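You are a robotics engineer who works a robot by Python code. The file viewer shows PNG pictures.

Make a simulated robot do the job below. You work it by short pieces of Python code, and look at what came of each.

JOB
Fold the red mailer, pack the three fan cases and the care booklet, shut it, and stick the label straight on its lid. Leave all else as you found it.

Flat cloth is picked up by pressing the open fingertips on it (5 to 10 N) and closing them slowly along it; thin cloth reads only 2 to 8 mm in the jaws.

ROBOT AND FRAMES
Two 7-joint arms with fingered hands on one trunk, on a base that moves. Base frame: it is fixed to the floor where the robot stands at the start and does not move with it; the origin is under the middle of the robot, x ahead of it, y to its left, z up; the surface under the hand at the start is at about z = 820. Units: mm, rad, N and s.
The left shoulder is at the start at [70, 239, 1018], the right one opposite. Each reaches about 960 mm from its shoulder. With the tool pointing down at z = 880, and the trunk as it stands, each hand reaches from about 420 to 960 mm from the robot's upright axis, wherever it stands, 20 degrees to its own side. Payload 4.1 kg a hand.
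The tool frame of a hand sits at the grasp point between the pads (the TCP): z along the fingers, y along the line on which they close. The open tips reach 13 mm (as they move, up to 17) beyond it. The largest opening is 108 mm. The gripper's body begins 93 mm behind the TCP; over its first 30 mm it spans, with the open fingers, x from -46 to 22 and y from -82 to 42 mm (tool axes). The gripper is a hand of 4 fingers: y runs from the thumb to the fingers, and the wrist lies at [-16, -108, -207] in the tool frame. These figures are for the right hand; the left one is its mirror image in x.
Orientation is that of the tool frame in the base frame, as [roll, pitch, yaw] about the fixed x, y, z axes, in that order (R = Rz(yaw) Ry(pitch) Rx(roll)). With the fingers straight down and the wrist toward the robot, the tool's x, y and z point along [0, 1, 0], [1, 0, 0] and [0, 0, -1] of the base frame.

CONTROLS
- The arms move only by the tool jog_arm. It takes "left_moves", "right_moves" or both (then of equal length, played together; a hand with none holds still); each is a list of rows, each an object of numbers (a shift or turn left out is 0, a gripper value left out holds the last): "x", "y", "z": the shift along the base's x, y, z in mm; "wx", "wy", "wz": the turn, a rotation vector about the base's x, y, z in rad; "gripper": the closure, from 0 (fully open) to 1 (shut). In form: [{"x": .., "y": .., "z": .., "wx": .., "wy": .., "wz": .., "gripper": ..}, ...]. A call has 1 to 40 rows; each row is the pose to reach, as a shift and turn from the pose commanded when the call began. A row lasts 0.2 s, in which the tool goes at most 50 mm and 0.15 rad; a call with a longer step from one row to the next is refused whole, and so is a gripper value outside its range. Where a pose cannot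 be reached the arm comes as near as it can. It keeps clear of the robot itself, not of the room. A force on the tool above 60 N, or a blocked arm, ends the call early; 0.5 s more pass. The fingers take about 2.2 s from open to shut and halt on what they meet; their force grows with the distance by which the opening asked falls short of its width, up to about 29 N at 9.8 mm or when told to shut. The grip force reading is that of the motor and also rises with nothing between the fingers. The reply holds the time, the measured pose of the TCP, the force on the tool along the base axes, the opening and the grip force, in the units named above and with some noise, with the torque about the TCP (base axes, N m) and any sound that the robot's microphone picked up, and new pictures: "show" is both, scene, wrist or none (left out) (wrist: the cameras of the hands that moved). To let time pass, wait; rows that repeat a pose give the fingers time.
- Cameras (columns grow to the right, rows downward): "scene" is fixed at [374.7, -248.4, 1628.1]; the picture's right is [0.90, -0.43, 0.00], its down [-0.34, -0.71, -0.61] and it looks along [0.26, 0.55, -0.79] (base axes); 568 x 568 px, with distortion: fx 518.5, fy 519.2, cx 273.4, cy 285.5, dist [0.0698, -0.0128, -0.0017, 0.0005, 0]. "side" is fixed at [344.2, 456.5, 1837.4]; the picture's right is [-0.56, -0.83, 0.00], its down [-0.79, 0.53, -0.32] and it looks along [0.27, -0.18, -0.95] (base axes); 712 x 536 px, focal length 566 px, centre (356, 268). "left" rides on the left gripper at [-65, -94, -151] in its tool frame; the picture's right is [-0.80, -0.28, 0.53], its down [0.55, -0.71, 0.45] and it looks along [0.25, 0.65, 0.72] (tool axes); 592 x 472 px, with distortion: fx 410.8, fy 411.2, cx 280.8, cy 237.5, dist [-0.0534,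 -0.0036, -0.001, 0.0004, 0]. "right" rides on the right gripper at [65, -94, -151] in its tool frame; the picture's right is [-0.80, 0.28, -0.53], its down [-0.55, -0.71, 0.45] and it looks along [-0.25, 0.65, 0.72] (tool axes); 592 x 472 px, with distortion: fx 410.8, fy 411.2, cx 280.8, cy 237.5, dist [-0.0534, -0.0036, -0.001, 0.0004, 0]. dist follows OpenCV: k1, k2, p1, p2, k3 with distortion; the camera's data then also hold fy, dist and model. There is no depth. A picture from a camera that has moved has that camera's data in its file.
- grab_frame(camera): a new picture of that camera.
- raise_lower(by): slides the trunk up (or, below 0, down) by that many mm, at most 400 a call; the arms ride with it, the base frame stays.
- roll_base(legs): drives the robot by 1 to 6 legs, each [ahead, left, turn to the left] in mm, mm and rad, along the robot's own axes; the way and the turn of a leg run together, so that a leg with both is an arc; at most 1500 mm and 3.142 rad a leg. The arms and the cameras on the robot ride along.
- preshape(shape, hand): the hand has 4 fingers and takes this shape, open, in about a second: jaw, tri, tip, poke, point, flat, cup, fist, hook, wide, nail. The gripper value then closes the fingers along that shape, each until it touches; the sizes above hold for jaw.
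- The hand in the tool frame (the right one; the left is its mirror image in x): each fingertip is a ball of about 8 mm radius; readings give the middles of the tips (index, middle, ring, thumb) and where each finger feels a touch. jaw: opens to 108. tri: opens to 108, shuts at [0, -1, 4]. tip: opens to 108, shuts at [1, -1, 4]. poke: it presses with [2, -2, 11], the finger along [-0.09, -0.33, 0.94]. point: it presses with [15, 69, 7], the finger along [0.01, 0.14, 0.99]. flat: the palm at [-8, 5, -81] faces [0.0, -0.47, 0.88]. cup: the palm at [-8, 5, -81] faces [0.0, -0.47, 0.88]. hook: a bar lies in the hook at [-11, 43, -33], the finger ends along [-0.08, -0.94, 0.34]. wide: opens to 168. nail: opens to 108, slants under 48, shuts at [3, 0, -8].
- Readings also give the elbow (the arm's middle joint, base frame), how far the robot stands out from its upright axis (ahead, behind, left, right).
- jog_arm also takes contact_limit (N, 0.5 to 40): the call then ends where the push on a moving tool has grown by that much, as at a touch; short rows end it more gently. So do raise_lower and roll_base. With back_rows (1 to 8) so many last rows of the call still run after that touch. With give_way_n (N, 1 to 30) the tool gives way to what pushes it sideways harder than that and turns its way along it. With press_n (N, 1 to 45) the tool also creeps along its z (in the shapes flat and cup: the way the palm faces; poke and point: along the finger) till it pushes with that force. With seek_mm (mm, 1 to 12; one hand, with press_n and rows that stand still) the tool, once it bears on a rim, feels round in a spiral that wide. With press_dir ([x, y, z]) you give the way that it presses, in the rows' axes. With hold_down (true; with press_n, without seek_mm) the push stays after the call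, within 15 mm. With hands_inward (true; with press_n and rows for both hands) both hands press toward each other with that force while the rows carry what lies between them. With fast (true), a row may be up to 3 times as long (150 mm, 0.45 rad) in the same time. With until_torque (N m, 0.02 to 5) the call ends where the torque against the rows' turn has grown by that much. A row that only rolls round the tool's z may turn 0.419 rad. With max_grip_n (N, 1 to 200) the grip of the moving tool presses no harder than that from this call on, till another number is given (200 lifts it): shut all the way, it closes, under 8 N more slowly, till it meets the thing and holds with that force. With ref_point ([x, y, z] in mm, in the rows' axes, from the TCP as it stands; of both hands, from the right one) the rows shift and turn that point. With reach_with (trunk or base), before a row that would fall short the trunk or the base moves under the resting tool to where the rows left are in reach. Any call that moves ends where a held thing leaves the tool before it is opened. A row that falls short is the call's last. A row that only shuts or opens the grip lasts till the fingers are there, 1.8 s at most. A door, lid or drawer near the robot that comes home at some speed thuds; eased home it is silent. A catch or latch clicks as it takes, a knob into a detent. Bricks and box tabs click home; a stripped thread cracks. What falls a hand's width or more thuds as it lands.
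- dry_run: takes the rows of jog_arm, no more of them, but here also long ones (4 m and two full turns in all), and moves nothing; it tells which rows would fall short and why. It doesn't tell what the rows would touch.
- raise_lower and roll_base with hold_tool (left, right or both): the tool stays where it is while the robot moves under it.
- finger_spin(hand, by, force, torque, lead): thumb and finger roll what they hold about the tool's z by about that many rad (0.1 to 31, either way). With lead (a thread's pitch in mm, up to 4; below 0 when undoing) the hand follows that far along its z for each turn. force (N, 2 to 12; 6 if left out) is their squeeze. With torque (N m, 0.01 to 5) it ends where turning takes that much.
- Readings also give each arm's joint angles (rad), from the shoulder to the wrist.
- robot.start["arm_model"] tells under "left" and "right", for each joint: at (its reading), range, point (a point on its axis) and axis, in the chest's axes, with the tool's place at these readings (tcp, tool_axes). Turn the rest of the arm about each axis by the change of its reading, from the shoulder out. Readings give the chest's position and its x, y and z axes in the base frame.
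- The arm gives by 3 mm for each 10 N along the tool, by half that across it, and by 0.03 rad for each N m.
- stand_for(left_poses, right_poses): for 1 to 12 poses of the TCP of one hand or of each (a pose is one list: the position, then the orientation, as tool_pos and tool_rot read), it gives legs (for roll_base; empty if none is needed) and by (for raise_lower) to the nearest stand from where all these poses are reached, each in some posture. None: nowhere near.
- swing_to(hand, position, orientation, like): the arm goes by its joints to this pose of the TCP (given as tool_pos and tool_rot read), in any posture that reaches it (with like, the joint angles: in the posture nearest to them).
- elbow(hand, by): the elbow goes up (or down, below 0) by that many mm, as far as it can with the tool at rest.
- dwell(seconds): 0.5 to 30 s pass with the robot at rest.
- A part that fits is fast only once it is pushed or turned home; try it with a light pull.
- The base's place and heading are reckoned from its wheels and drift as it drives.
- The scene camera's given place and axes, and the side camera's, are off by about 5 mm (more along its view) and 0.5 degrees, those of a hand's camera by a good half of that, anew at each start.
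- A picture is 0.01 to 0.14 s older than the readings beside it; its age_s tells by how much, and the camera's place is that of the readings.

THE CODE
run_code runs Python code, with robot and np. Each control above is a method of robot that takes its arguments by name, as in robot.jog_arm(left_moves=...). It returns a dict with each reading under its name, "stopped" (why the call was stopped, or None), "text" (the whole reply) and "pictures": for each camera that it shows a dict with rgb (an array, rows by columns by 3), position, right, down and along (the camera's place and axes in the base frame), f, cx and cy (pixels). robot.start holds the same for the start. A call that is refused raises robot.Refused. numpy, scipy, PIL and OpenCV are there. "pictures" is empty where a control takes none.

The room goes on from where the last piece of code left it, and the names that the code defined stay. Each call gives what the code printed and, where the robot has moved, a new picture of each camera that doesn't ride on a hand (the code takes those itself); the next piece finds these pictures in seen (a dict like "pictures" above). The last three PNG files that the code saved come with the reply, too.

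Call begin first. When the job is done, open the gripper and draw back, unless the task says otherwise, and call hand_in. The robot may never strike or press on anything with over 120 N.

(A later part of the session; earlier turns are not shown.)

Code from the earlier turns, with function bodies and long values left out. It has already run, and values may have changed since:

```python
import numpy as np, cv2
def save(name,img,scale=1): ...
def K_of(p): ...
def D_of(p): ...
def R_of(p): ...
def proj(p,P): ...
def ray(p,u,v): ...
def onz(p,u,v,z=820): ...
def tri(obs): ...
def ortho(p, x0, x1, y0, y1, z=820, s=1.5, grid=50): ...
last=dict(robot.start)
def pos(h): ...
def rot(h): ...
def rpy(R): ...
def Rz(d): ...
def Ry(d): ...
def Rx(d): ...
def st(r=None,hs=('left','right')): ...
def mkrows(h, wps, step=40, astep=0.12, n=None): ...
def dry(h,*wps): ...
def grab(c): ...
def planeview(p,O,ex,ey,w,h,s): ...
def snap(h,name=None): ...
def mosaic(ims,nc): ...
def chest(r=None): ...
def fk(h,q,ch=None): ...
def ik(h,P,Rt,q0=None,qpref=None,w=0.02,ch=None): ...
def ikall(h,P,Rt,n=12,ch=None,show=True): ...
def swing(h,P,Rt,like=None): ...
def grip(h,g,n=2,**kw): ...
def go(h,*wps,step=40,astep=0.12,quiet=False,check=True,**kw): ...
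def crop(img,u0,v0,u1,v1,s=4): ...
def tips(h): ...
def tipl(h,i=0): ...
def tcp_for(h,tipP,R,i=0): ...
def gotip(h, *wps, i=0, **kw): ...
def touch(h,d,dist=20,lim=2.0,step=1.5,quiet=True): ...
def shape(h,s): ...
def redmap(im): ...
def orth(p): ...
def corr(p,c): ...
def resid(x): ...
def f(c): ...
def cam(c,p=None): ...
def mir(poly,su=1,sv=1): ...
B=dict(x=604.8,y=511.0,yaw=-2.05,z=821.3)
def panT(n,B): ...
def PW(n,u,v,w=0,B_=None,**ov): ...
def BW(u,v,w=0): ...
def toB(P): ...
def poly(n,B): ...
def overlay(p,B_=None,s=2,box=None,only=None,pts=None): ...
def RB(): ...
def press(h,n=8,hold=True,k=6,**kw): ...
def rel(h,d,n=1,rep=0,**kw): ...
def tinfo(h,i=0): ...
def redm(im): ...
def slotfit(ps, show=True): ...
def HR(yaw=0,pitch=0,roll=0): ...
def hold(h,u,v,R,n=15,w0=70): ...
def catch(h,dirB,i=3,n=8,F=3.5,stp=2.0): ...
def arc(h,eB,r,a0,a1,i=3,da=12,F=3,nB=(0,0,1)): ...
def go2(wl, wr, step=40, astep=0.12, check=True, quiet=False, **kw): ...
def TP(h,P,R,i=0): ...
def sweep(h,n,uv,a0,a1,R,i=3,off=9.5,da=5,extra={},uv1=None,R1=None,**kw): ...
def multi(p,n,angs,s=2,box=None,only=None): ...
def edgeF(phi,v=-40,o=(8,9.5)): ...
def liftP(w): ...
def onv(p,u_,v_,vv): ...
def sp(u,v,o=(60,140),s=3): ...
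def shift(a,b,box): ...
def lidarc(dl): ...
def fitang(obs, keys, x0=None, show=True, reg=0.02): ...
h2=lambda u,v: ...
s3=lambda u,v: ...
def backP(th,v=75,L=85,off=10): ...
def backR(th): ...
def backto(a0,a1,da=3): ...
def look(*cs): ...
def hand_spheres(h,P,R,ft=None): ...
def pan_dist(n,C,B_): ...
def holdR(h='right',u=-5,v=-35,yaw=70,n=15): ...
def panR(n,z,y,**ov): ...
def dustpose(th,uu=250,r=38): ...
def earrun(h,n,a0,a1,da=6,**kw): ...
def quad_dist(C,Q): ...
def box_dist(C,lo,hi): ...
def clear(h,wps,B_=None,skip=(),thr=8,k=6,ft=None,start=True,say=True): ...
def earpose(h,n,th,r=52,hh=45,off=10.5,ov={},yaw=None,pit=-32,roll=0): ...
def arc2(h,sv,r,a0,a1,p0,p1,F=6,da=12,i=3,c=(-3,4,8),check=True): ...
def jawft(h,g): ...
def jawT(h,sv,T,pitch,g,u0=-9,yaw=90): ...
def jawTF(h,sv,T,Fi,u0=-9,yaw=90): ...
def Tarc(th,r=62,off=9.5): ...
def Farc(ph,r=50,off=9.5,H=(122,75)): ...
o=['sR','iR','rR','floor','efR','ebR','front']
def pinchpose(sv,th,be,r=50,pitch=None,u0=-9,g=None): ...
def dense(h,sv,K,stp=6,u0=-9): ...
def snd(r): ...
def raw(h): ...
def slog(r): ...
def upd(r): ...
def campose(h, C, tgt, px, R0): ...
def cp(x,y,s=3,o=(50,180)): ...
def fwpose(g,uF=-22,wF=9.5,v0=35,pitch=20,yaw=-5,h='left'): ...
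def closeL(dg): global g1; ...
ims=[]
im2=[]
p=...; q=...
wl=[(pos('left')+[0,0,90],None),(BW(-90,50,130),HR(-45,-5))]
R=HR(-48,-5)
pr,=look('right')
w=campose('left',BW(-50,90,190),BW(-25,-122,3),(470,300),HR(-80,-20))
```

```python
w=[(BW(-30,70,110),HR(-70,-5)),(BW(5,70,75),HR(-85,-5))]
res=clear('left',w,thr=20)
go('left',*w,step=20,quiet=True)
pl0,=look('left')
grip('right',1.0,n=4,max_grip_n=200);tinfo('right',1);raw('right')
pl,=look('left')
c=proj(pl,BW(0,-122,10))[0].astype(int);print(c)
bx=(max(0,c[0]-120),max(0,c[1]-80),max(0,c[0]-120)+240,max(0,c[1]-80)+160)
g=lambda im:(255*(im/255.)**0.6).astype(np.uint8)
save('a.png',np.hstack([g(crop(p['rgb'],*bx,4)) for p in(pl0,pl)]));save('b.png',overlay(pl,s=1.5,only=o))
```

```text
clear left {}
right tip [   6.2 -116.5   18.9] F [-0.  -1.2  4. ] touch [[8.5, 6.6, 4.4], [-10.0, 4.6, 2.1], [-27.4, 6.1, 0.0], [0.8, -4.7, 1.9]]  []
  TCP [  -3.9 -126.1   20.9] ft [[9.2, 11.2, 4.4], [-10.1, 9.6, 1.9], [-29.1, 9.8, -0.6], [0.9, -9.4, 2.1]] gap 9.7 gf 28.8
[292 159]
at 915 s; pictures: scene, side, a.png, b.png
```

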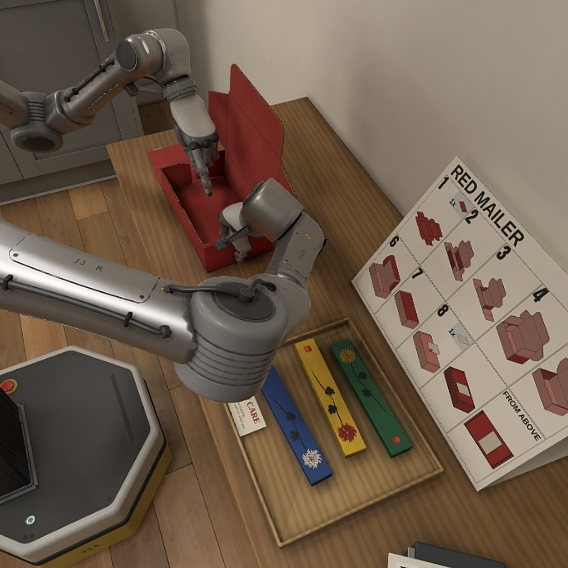

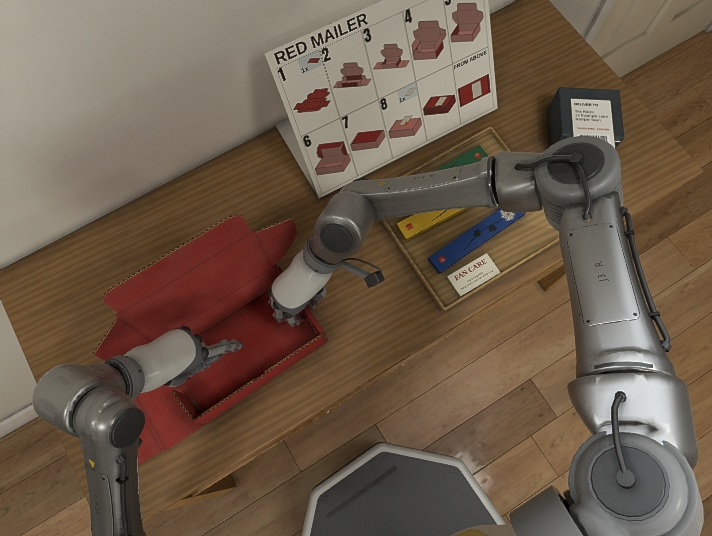

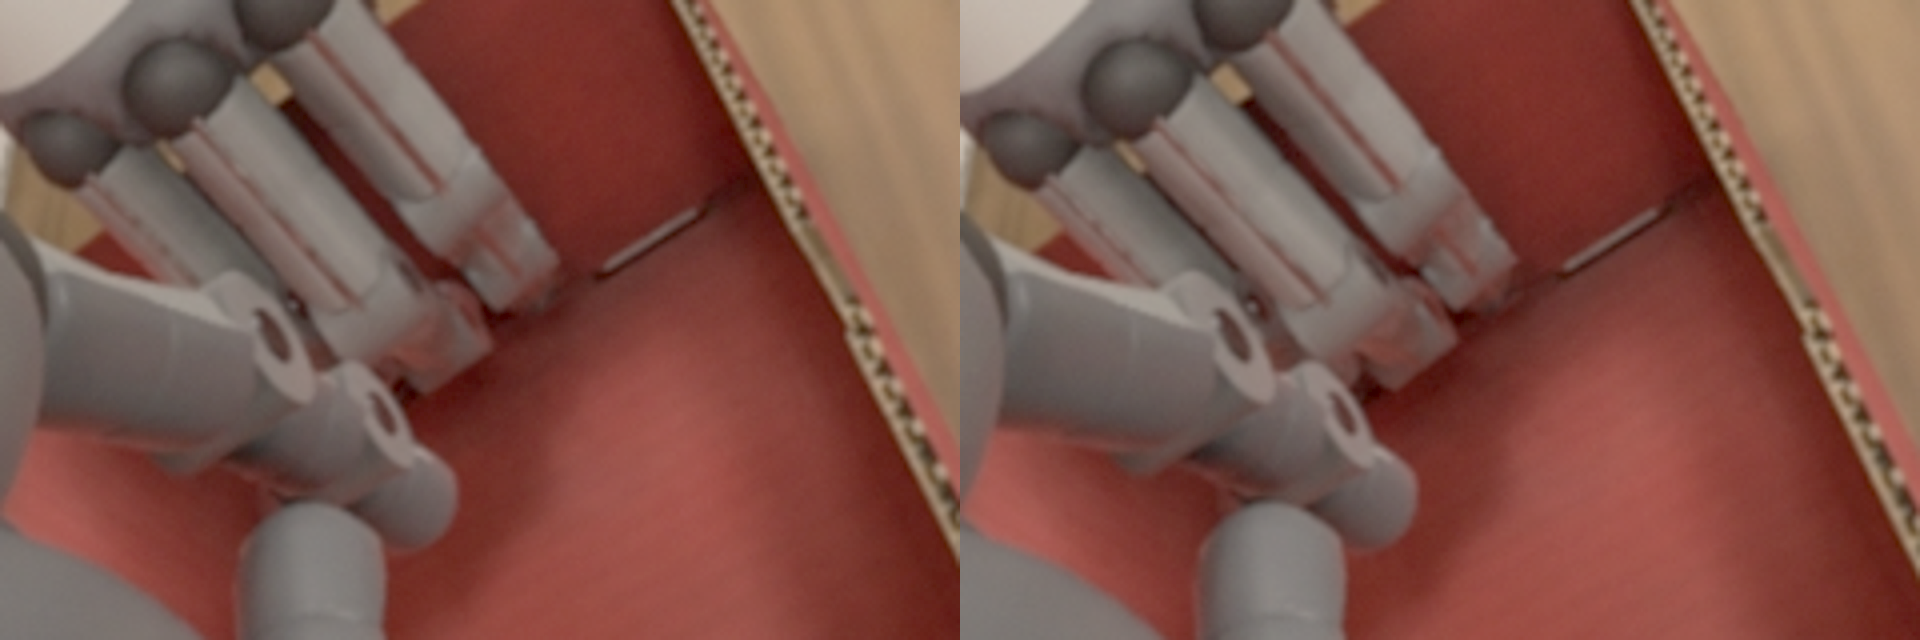

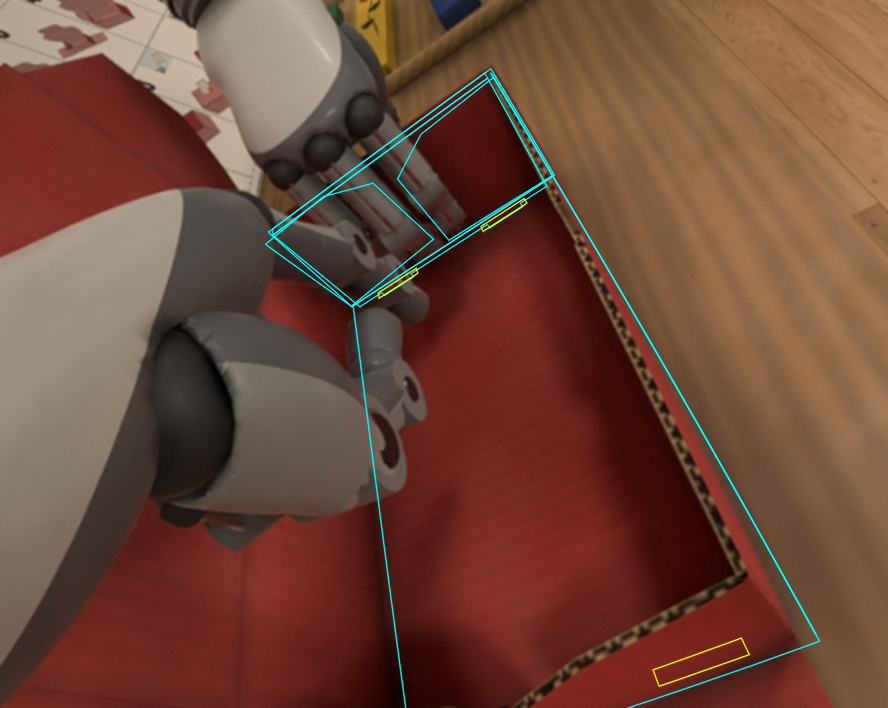

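```python
B.update(x=609.7,y=527.3,yaw=0.9)
grip('right',1.0,n=2,max_grip_n=8);tinfo('right',1);raw('right')
R=HR(-52,-5)
w=[TP('left',BW(-30,-10,120),HR(-65,-5)),TP('left',BW(-52,-90,112),R),TP('left',BW(-52,-122,100),R),TP('left',BW(-52,-122,92),R)]
clear('left',w,thr=20);go('left',*w,step=15,quiet=True);tinfo('left')
touch('left',[0,0,-1],12,lim=2,step=1);tinfo('left')
pr0,=look('right')
for n in(8,16,24):
    r=upd(robot.jog_arm(left_moves=[dict(z=0.)]*7,press_n=n,press_dir=[0,0,-1]));tinfo('left');print('   right',last['right_wrist_force'],last['right_finger_gap'])
pr,=look('right')
save('a.png',np.hstack([crop(p['rgb'],100,80,420,330,3) for p in(pr0,pr)]))
```

```text
right tip [   6.  -114.2   18.9] F [-0.8  0.4  5.1] touch [[9.0, 6.2, 4.5], [-9.5, 5.2, 2.1], [-26.2, 4.1, 0.5], [0.2, -4.0, 2.1]]  []
  TCP [  -4. -126.   21.] ft [[9.2, 11.2, 4.4], [-10.3, 11.5, 2.0], [-27.6, 11.1, 1.1], [1.4, -9.7, 1.5]] gap 11.0 gf 9.4
clear left {'other': (3.6, 'f0', 4.0), 'sR': (9.3, 'tip0', 4.0), 'rR': (8.5, 'tip0', 4.0), 'iR': (8.5, 'tip0', 4.0), 'front': (17.7, 'tip0', 4.0), 'efR': (13.1, 'tip0', 4.0)}
left tip [ -51.2 -122.    91.6] F [ 0.3 -0.4  1. ] touch None  []
left tip [ -51.5 -121.2   84. ] F [0.5 0.4 1. ] touch [[-16.8, 69.0, 6.8], None, None, None] stopped in row 12 (left hand): the force on the tool changed by as much as was asked; the commanded pose now lies on the row's line, as far along as the tool got []
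left tip [ -50.7 -121.6   83.4] F [-0.6  2.9  7. ] touch [[-14.2, 71.2, 4.1], None, None, None]  []
   right [0.8, -0.8, 1.1] 12.3
left tip [ -49.2 -124.4   79.2] F [-1.5  2.  14.8] touch [[-15.2, 74.6, 4.1], None, None, None]  []
   right [1.3, -2.5, -0.4] 10.7
  SOUND ['heard: click, click']
left tip [ -50.7 -122.7   80.7] F [-2.1  3.1 24.4] touch [[-12.9, 73.5, 4.6], None, None, None]  ['heard: click, click']
   right [1.1, -2.7, 0.1] 9.8
at 930 s; pictures: scene, side, a.png
```

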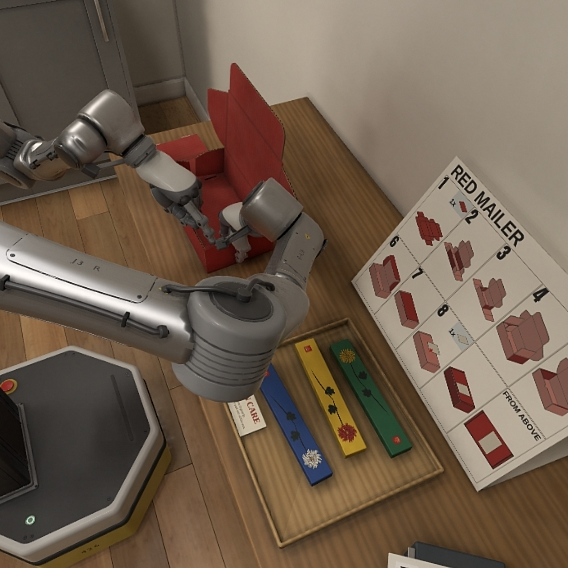

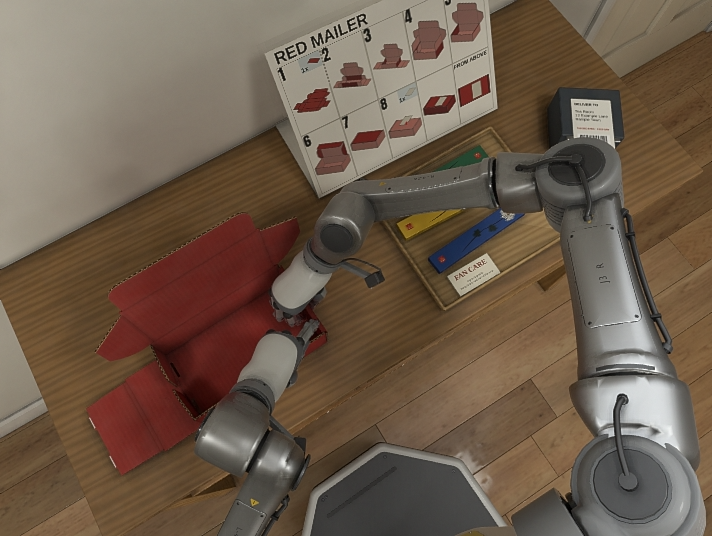

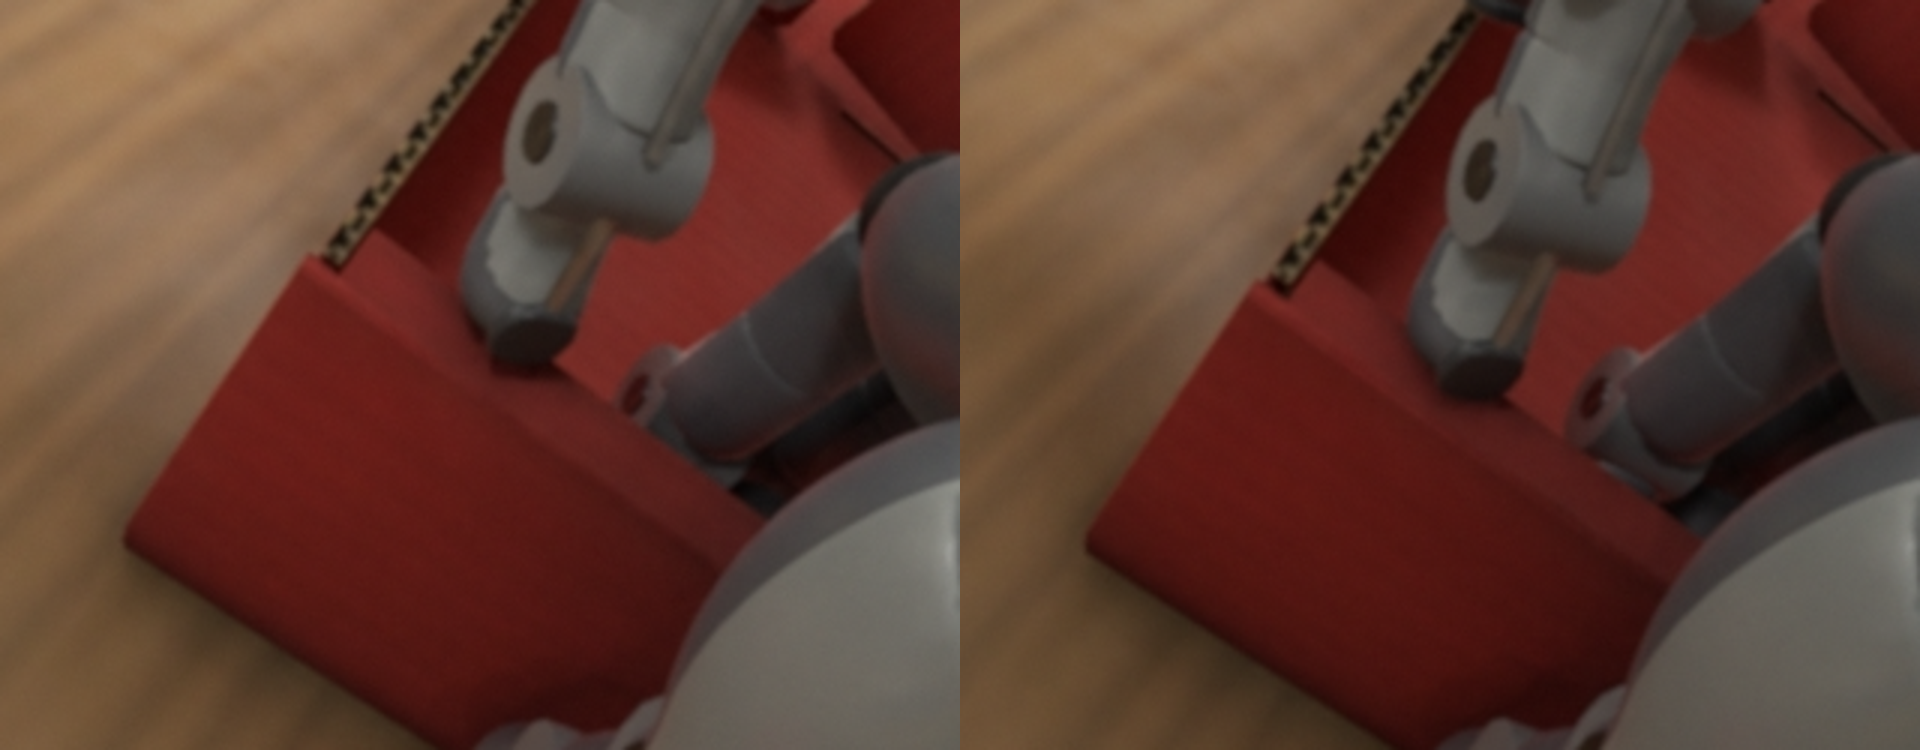

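```python
r=upd(robot.jog_arm(left_moves=[dict(z=0.)]*5,press_n=28,press_dir=[0,0,-1]));tinfo('left')
rel('left',[0,0,16],n=4)
w=[TP('left',BW(-52,-85,115),HR(-52,-5)),TP('left',BW(-30,-10,120),HR(-65,-5)),(BW(0,70,80),HR(-82,-5))]
go('left',*w,step=20,quiet=True)
grip('right',0.6,n=3,max_grip_n=200);tinfo('right',1)
go('right',(pos('right')+[0,0,85],None),step=15,quiet=True)
go('right',(BW(-30,-200,130),HR(80,-5)),step=20,quiet=True)
pl,pr,ps_,pc=look('left','right','side','scene')
save('a.png',np.hstack([g(pl['rgb']),g(pr['rgb'])]),1.6);save('b.png',overlay(ps_,s=3,box=(50,180,420,500)))
```

```text
left tip [ -50.9 -124.5   79.4] F [-2.9  2.  27.1] touch [[-13.8, 75.5, 4.0], None, None, None]  []
right tip [  6.4 -97.4  16.8] F [-0.5  0.5 -0.4] touch None  []
at 941 s; pictures: scene, side, a.png, b.png
```

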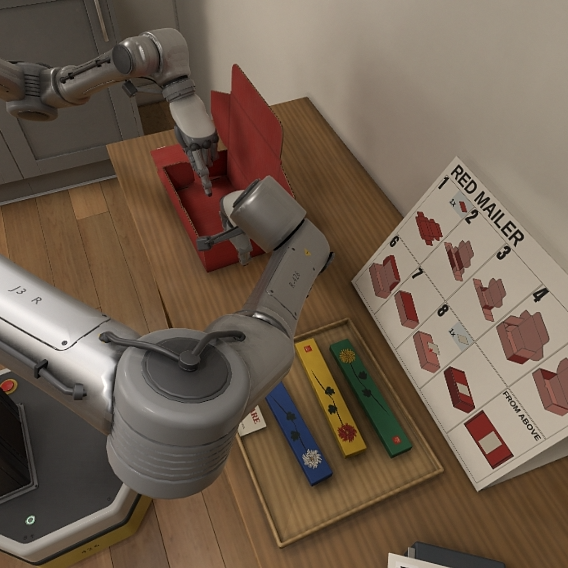

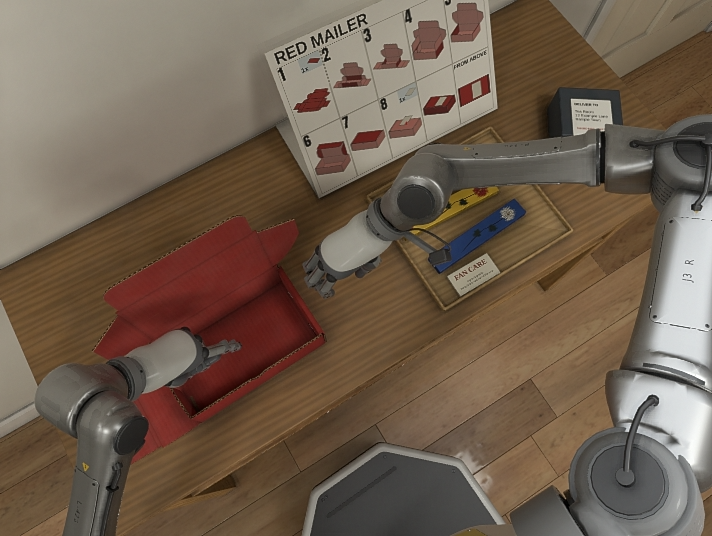

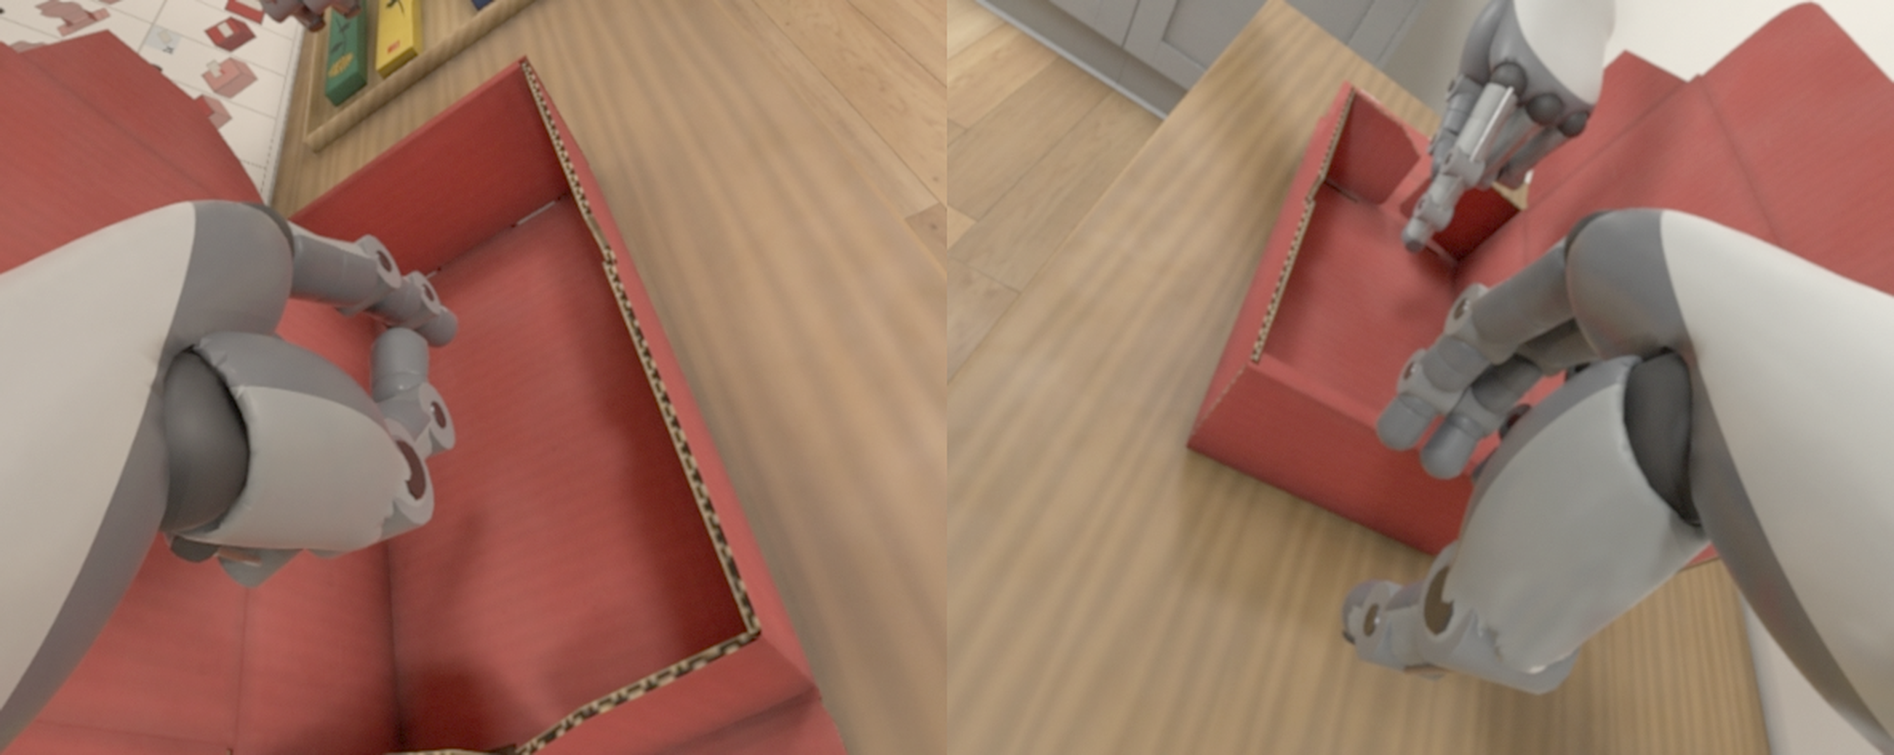

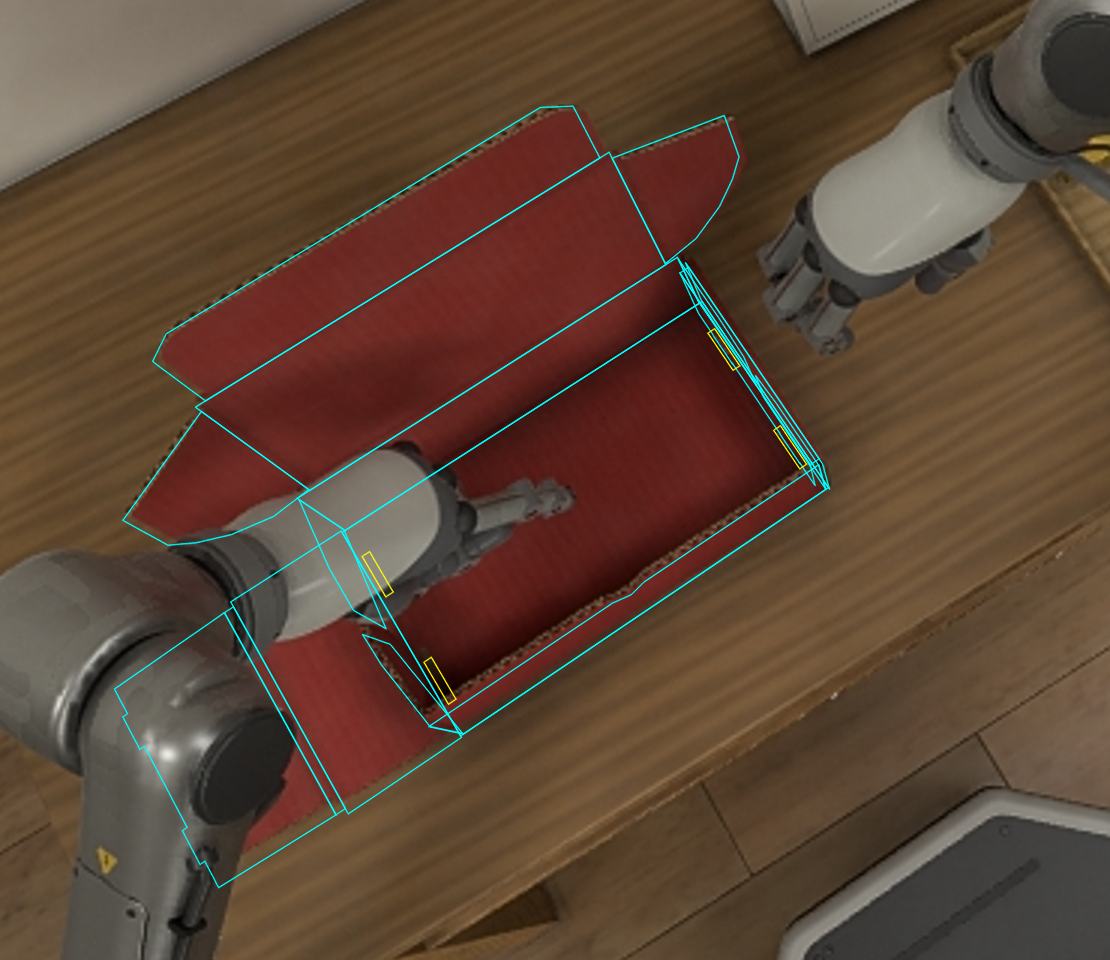

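```python
B.update(front=91.5,x=611,yaw=0.3)
print(last['left_joint angles'],last['left_elbow'])
w=[(BW(-15,100,125),HR(-80,-5)),(BW(-20,265,115),HR(-85,-8))]
clear('left',w,thr=20);go('left',*w,step=25,quiet=True);print(last['left_joint angles'],last['left_elbow'])
shape('left','nail');grip('left',0.6)
pl,pr,ps_,pc=look('left','right','side','scene')
save('a.png',np.hstack([overlay(pl,s=1.5),overlay(pr,s=1.5)]));save('b.png',overlay(ps_,s=3,box=(50,180,420,500)))
for p in(-8,-42):
    ikall('left',*TP('left',BW(0,285,10 if p==-8 else 55),HR(-90,p),3),n=8)
```

```text
[0.447, 0.546, -0.461, 2.093, 1.14, -1.468, -0.435] [347.9, 910.2, 965.9]
clear left {}
[0.276, 0.84, -0.045, 2.035, 1.625, -1.555, -0.801] [274.1, 1014.2, 1014.7]
left [ 0.52  1.06 -0.85  1.39 -1.09  1.07  1.57] elbow [ 326. 1044. 1094.] wrist [ 625.  918. 1017.]
left [ 0.71  1.16 -1.23  1.43 -0.81  0.89  1.43] elbow [ 350. 1054. 1149.] wrist [ 625.  918. 1017.]
left [ 1.6   0.95 -2.45  1.49 -2.76 -0.71 -2.33] elbow [ 490.  938. 1324.] wrist [ 624.  918. 1017.]
left [ 0.42  1.   -0.56  1.78  1.76 -1.16 -1.11] elbow [ 307. 1040. 1071.] wrist [ 624.  918. 1017.]
left [ 0.28  0.63 -0.11  1.78  1.44 -1.61 -1.1 ] elbow [286. 955. 965.] wrist [ 624.  918. 1017.]
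left [ 1.27  1.11 -2.06  1.23 -2.71 -1.31 -2.38] elbow [ 437. 1009. 1250.] wrist [ 624. 1004.  972.]
left [ 0.6   1.14 -1.2   1.29 -0.16  1.23  0.95] elbow [ 327. 1057. 1123.] wrist [ 624. 1004.  972.]
left [ 0.28  0.74 -0.02  1.5   2.12 -1.55 -1.36] elbow [282. 989. 992.] wrist [ 624. 1004.  972.]
at 948 s; pictures: scene, side, a.png, b.png
```

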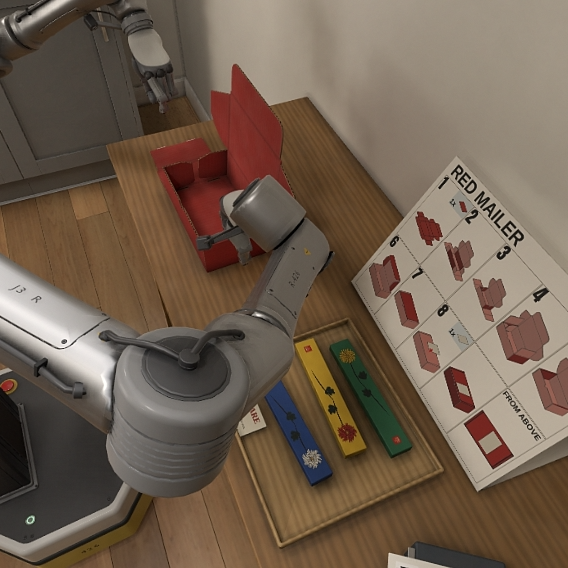

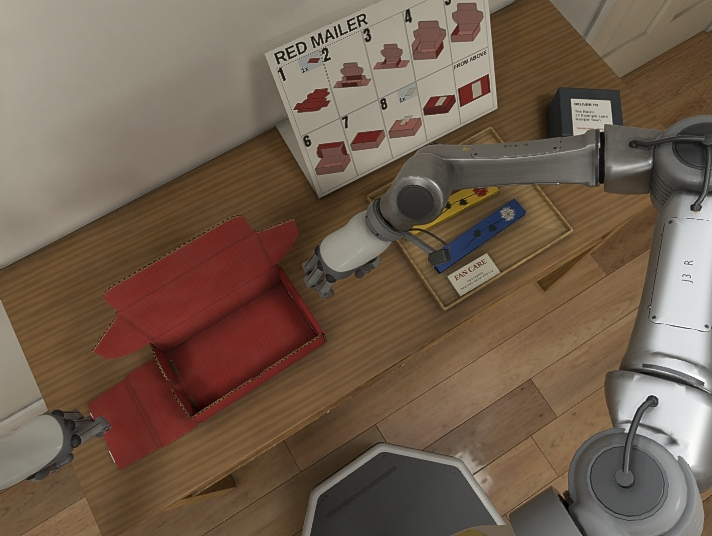

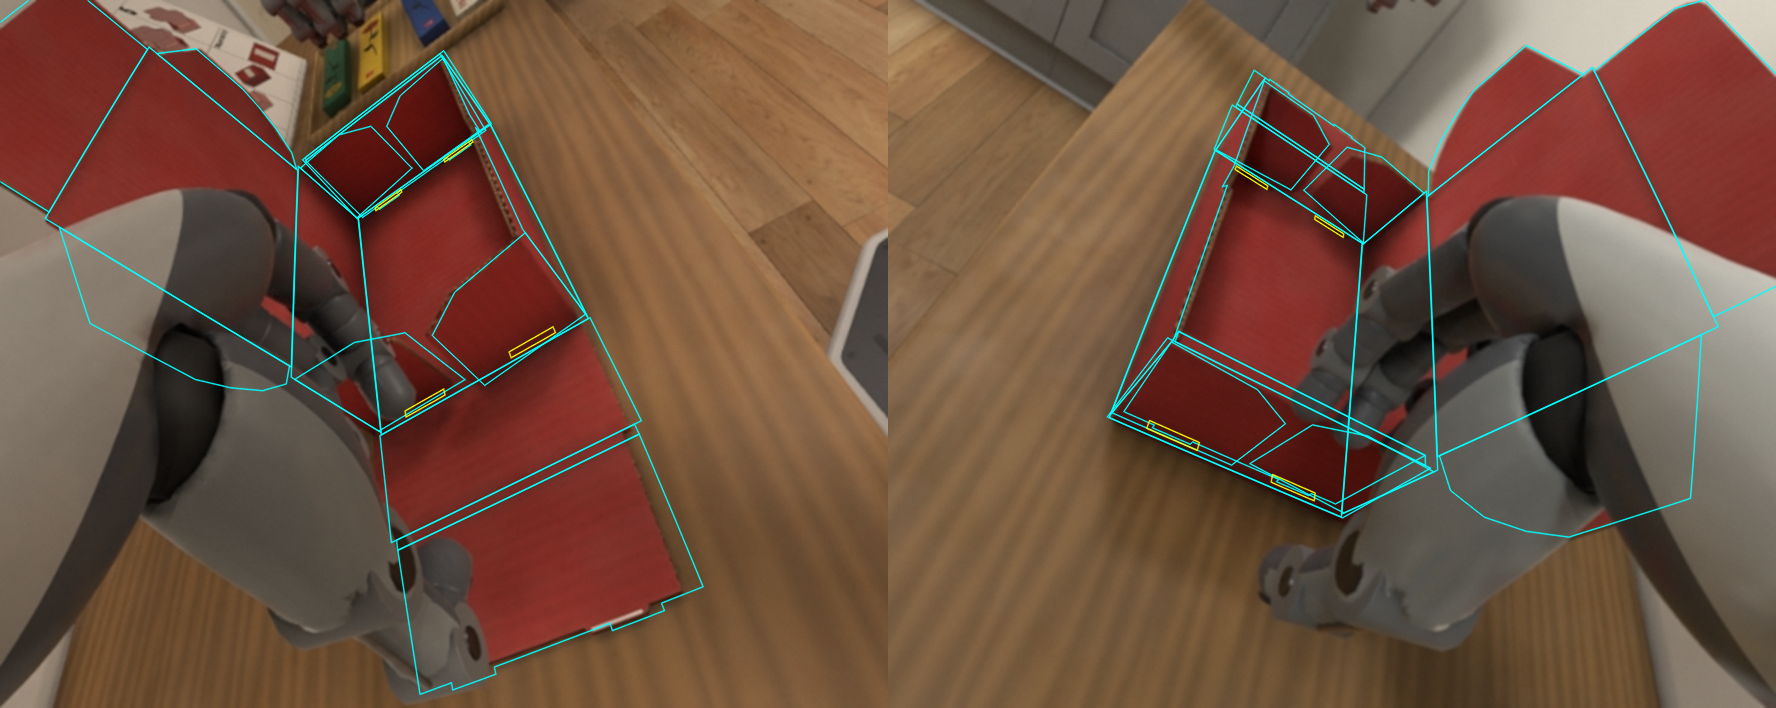

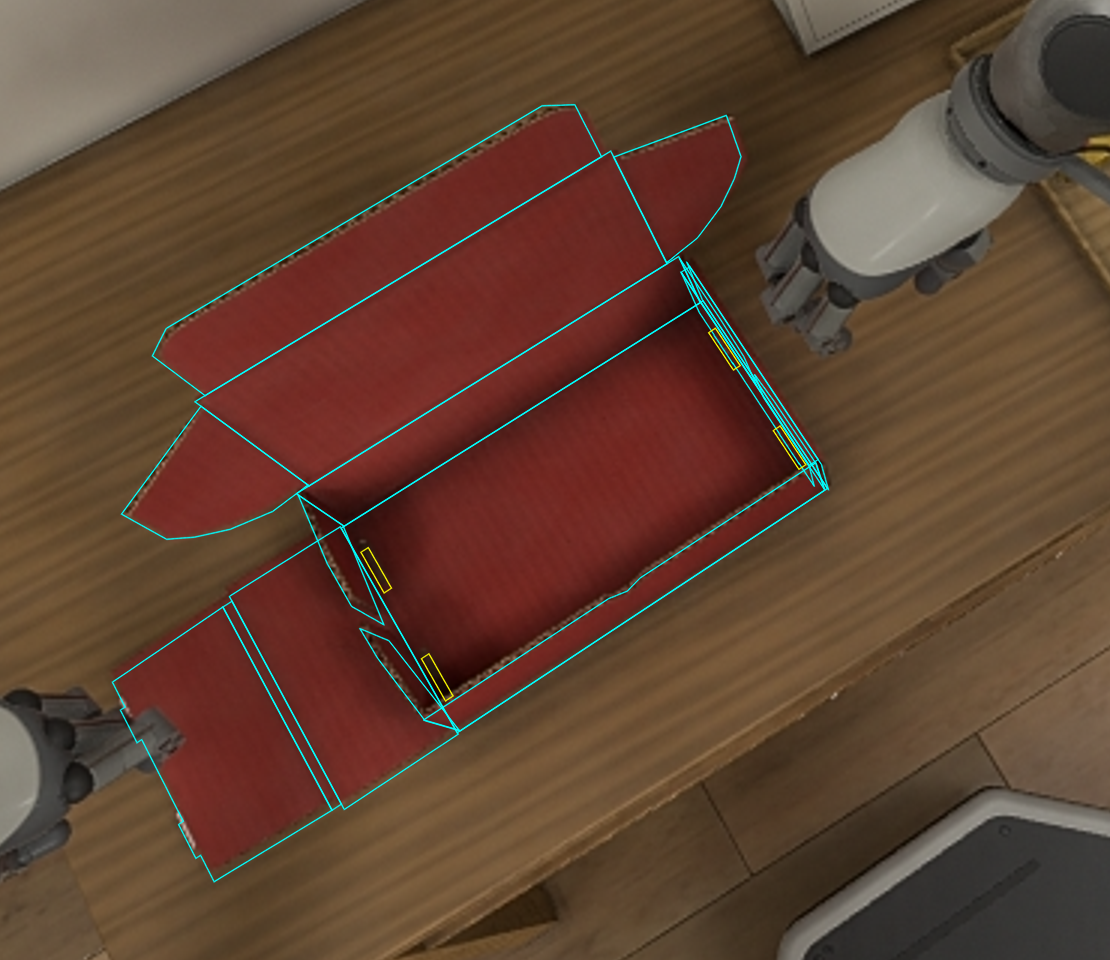

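```python
B.update(front=93,x=612.6,y=527.0,yaw=-0.45)
Rf=HR(-85,-10)
go('left',(np.array([520,900,1060.]),Rf),step=35,quiet=True)
sol=ikall('left',np.array([520,900,1060.]),Rf,n=10)
q=min(sol,key=lambda s:np.abs(s[0]-np.array([0.6,1.2,-1.1,1.6,-0.8,0.8,1.5])).sum())[0];print('like',q.round(2))
swing('left',[520,900,1060.],Rf,like=q)
grip('right',0.35)
R=HR(72,0);wr=[(BW(-15,-150,135),R),(BW(-12,-55,125),R),(BW(-8,-55,24),R)]
clear('right',wr,skip=('floor',),thr=12);go('right',*wr,step=22,quiet=True)
touch('right',[0,0,-1],18,lim=3);r=press('right',24);print(toB(tips('right')).round(0).tolist(),r['right_wrist_force'])
```

```text
left [ 0.32  1.74 -0.64  1.76 -0.56  1.14  1.48] elbow [ 204. 1115. 1308.] wrist [ 525. 1043. 1245.]
left [ 0.5   1.78 -0.88  1.78 -0.5   1.1   1.42] elbow [ 207. 1111. 1327.] wrist [ 525. 1043. 1245.]
left [-0.7   2.51  0.07  1.74 -2.81 -1.05 -2.16] elbow [ 310.  981. 1496.] wrist [ 525. 1043. 1245.]
left [ 0.06  1.43  0.15  2.02  2.23 -1.37 -1.01] elbow [ 192. 1117. 1206.] wrist [ 525. 1043. 1245.]
like [ 0.5   1.78 -0.88  1.78 -0.5   1.1   1.42]
t 953.5 stopped: None sound: []
  left [ 520.6  900.2 1059.5] [169.7  -0.2   4.6] F [0.0, 0.5, -0.3] gap 44.0 gf 0.0
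[0.475, 1.789, -0.848, 1.794, -0.499, 1.094, 1.415]
clear right {'iR': (9.7, 'th', 3.0), 'rR': (9.7, 'th', 3.0)}
[[-3.0, -11.0, 11.0], [14.0, -18.0, 11.0], [31.0, -22.0, 16.0], [-17.0, -98.0, 13.0]] [-1.7, -0.8, 24.2]
at 962 s; pictures: scene, side
```

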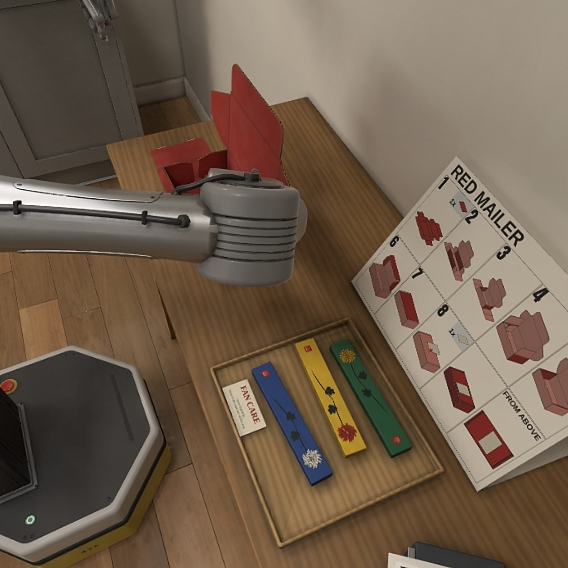

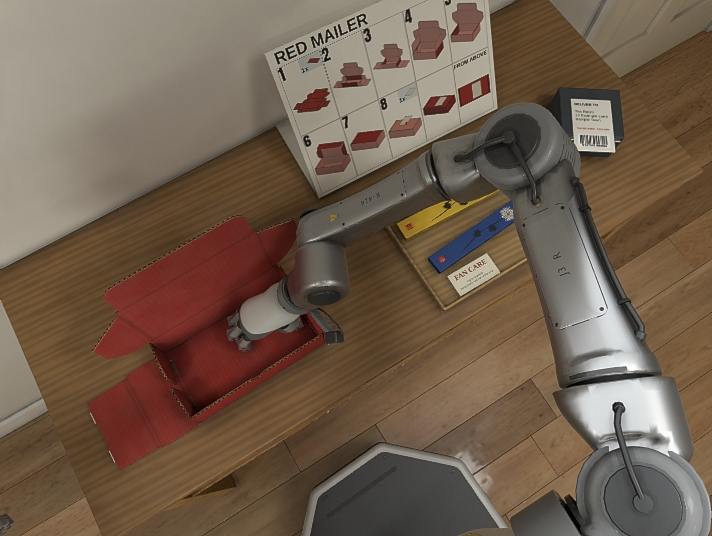

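```python
R=HR(-90,-8)
w=[TP('left',BW(0,300,110),R,3),TP('left',BW(0,295,40),R,3),TP('left',BW(0,294,13),R,3)]
clear('left',w,thr=20);go('left',*w,step=25,quiet=True);print(last['left_joint angles'],last['left_elbow'],last['left_fingertips'])
r=touch('left',[0,0,-1],12,lim=2,step=1);tinfo('left',3)
catch('left',[0,-1,0],n=9,F=3.5)
pl,=look('left');print(last['left_mean force']);save('a.png',overlay(pl,s=1.5))
```

```text
clear left {'iL': (9.2, 'tip3', 3.0), 'table': (6.3, 'tip3', 3.0)}
[0.641, 1.126, -1.066, 1.393, -0.922, 0.986, 1.48] [343.3, 1051.2, 1129.2] [[-1.0, 29.4, -8.1], [8.9, -3.1, -51.5], [26.8, -7.3, -59.5], [0.7, -29.7, -8.1]]
left tip [  1.3 291.2   6.5] F [-0.6  0.5 -1.1] touch None stopped in row 9 (left hand): the force on the tool changed by as much as was asked; the commanded pose now lies on the row's line, as far along as the tool got []
left tip [  1.5 284.8   8. ] F [-0.1  4.9  2.6] touch [None, None, None, [3.4, -28.1, 0.3]]  []
[-0.36, 5.22, 1.68]
at 976 s; pictures: scene, side, a.png
```

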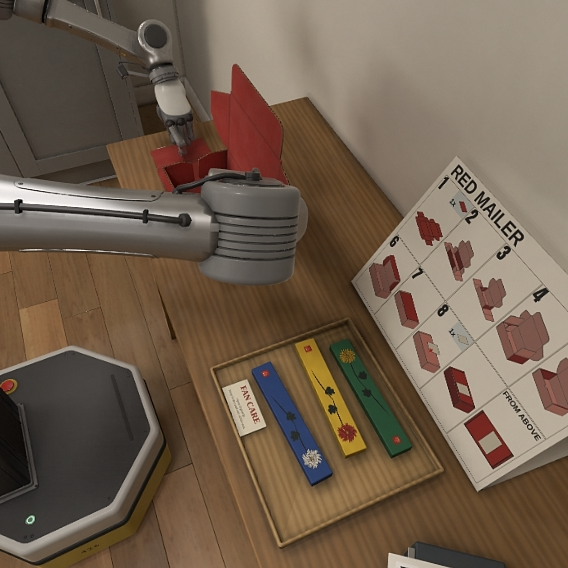

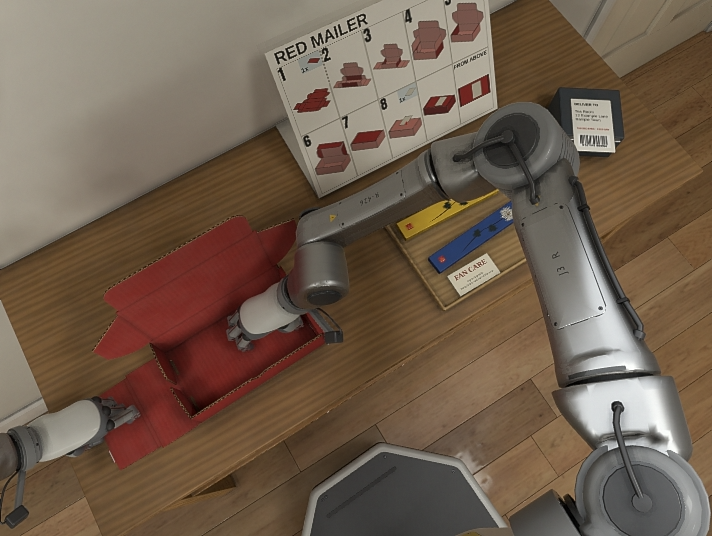

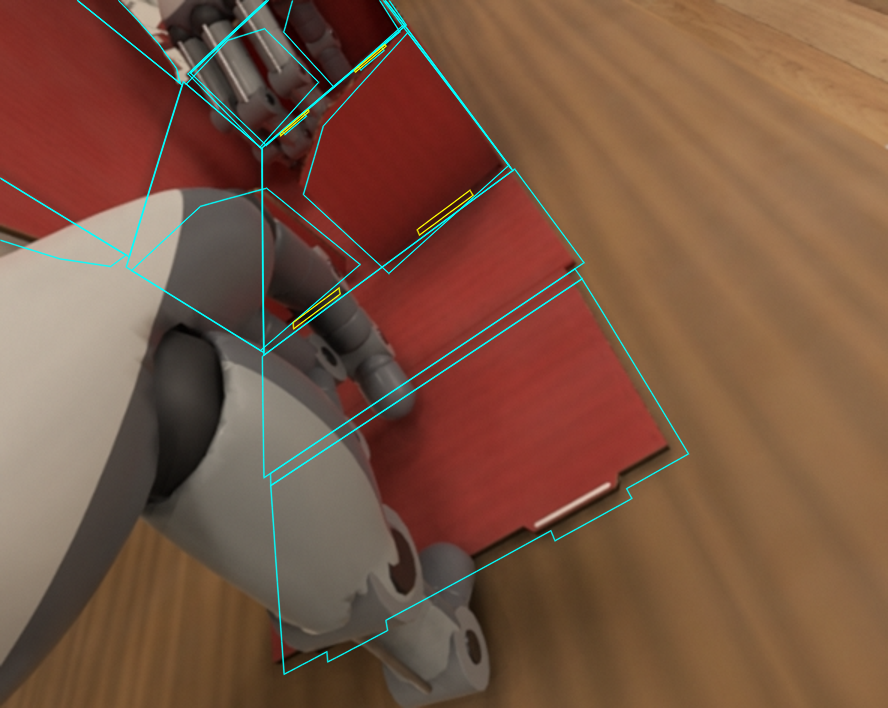

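```python
B.update(x=613.2,y=525.8,yaw=-0.6)
clear('left',[TP('left',BW(0,194,82),HR(-90,-5),3)],start=False,thr=20,skip=('iL',))
ok=arc2('left',1,85,0,12,-8,-8,F=4.5,da=6)
if ok: ok=arc2('left',1,78,13,24,-8,-20,F=5.5,da=8)
if ok: ok=arc2('left',1,76,24,40,-20,-42,F=6,da=8)
if ok: ok=arc2('left',1,76,43,70,-42,-22,F=7,da=9)
if ok: ok=arc2('left',1,76,70,104,-22,-5,F=7,da=12)
pl,ps_=look('left','side')
oL=['sL','iL','rL','floor','efL','ebL','front']
save('a.png',overlay(pl,{**B,'rL':52,'iL':52},s=1.5,only=oL))
```

```text
clear left {'efL': (19.4, 'tip0', 1.0), 'ebL': (18.3, 'tip0', 0.0)}
6 -8 left tip [ -0.9 284.2  16.5] F [-0.4  7.6 -0.3] touch [None, None, None, [5.7, -25.2, -0.6]]  []
12 -8 left tip [ -0.5 284.4  28. ] F [-0.6  5.1  1. ] touch [None, None, None, [6.8, -25.6, -0.1]]  []
18 -14 left tip [  1.  281.6  32.1] F [-1.3  7.2  0.2] touch [None, None, None, [6.5, -26.5, 0.0]]  []
24 -20 left tip [ -0.1 280.3  38.4] F [0.3 6.2 2.2] touch [None, None, None, [6.7, -25.5, -1.3]]  []
32 -31 left tip [ -0.  274.9  47.7] F [-1.1  7.   2.6] touch [None, None, None, [-1.7, -24.8, 0.1]]  []
40 -42 left tip [  0.8 268.4  55.1] F [0.7 6.6 2.5] touch [None, None, None, [-3.0, -25.5, 0.9]]  []
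52 -35 left tip [  1.4 259.7  62.7] F [1.4 3.9 3.8] touch [None, None, None, [-2.8, -27.4, 0.4]]  []
61 -29 left tip [  0.5 246.5  71.2] F [0.3 3.3 3.6] touch [None, None, None, [-3.9, -25.9, 1.6]]  []
70 -22 left tip [  0.8 237.1  76.6] F [-0.9  0.2  0.1] touch None  []
lost
at 989 s; pictures: scene, side, a.png
```

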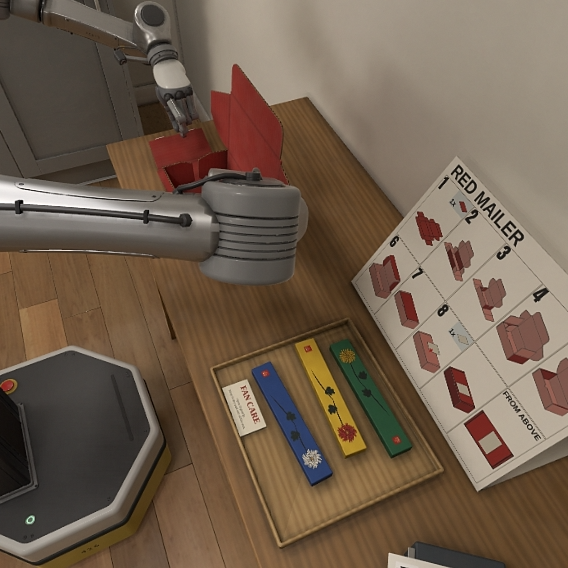

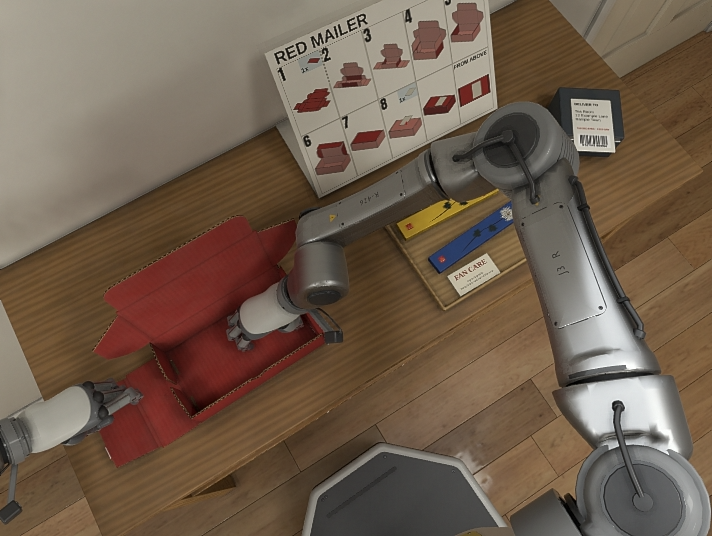

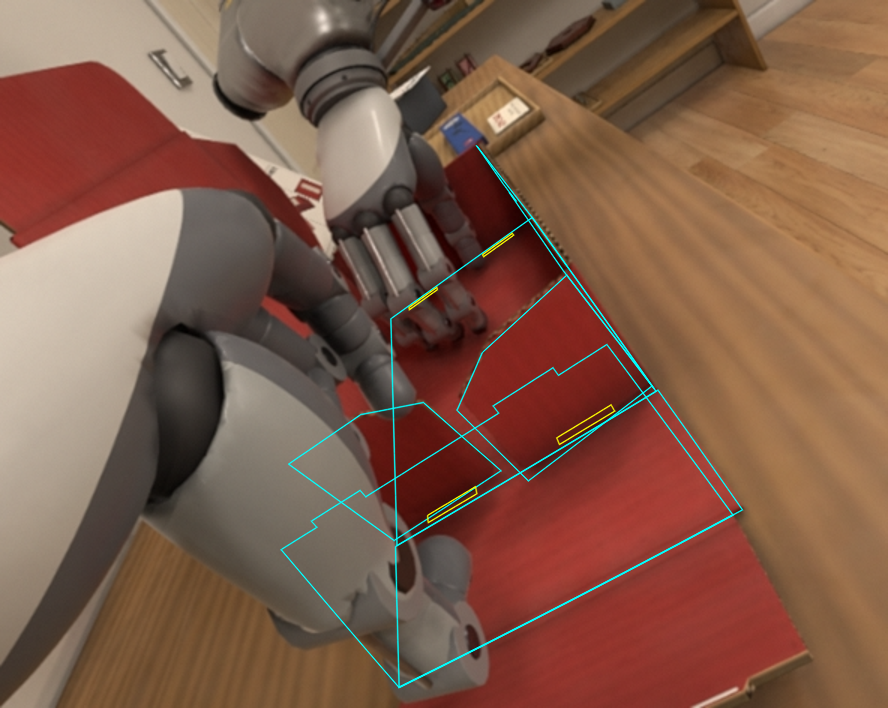

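```python
go('left',TP('left',BW(0,315,85),HR(-90,-30),3),step=15,quiet=True)
shape('left','jaw');grip('left',0.5)
pl,ps_,pc=look('left','side','scene')
save('a.png',np.hstack([overlay(pl,{**B,'rL':a/2,'iL':a/2},s=1.5,only=oL) for a in(20,28)]))
w1=pinchpose(1,0,40,r=55,pitch=-45,g=0.5);print(toB(w1[0]+w1[1].apply(jawft('left',0.5))).round())
w0=(w1[0]+RB().apply([0,45,2]),w1[1],0.5)
clear('left',[w0,w1],{**B,'rL':11,'iL':11},thr=20)
```

```text
[[-18. 224.  61.]
 [  1. 224.  61.]
 [ 19. 227.  64.]
 [ -6. 274.  14.]]
clear left {'table': (6.4, 'tip3', 2.0), 'iL': (3.3, 'th', 2.0)}
at 995 s; pictures: scene, side, a.png
```

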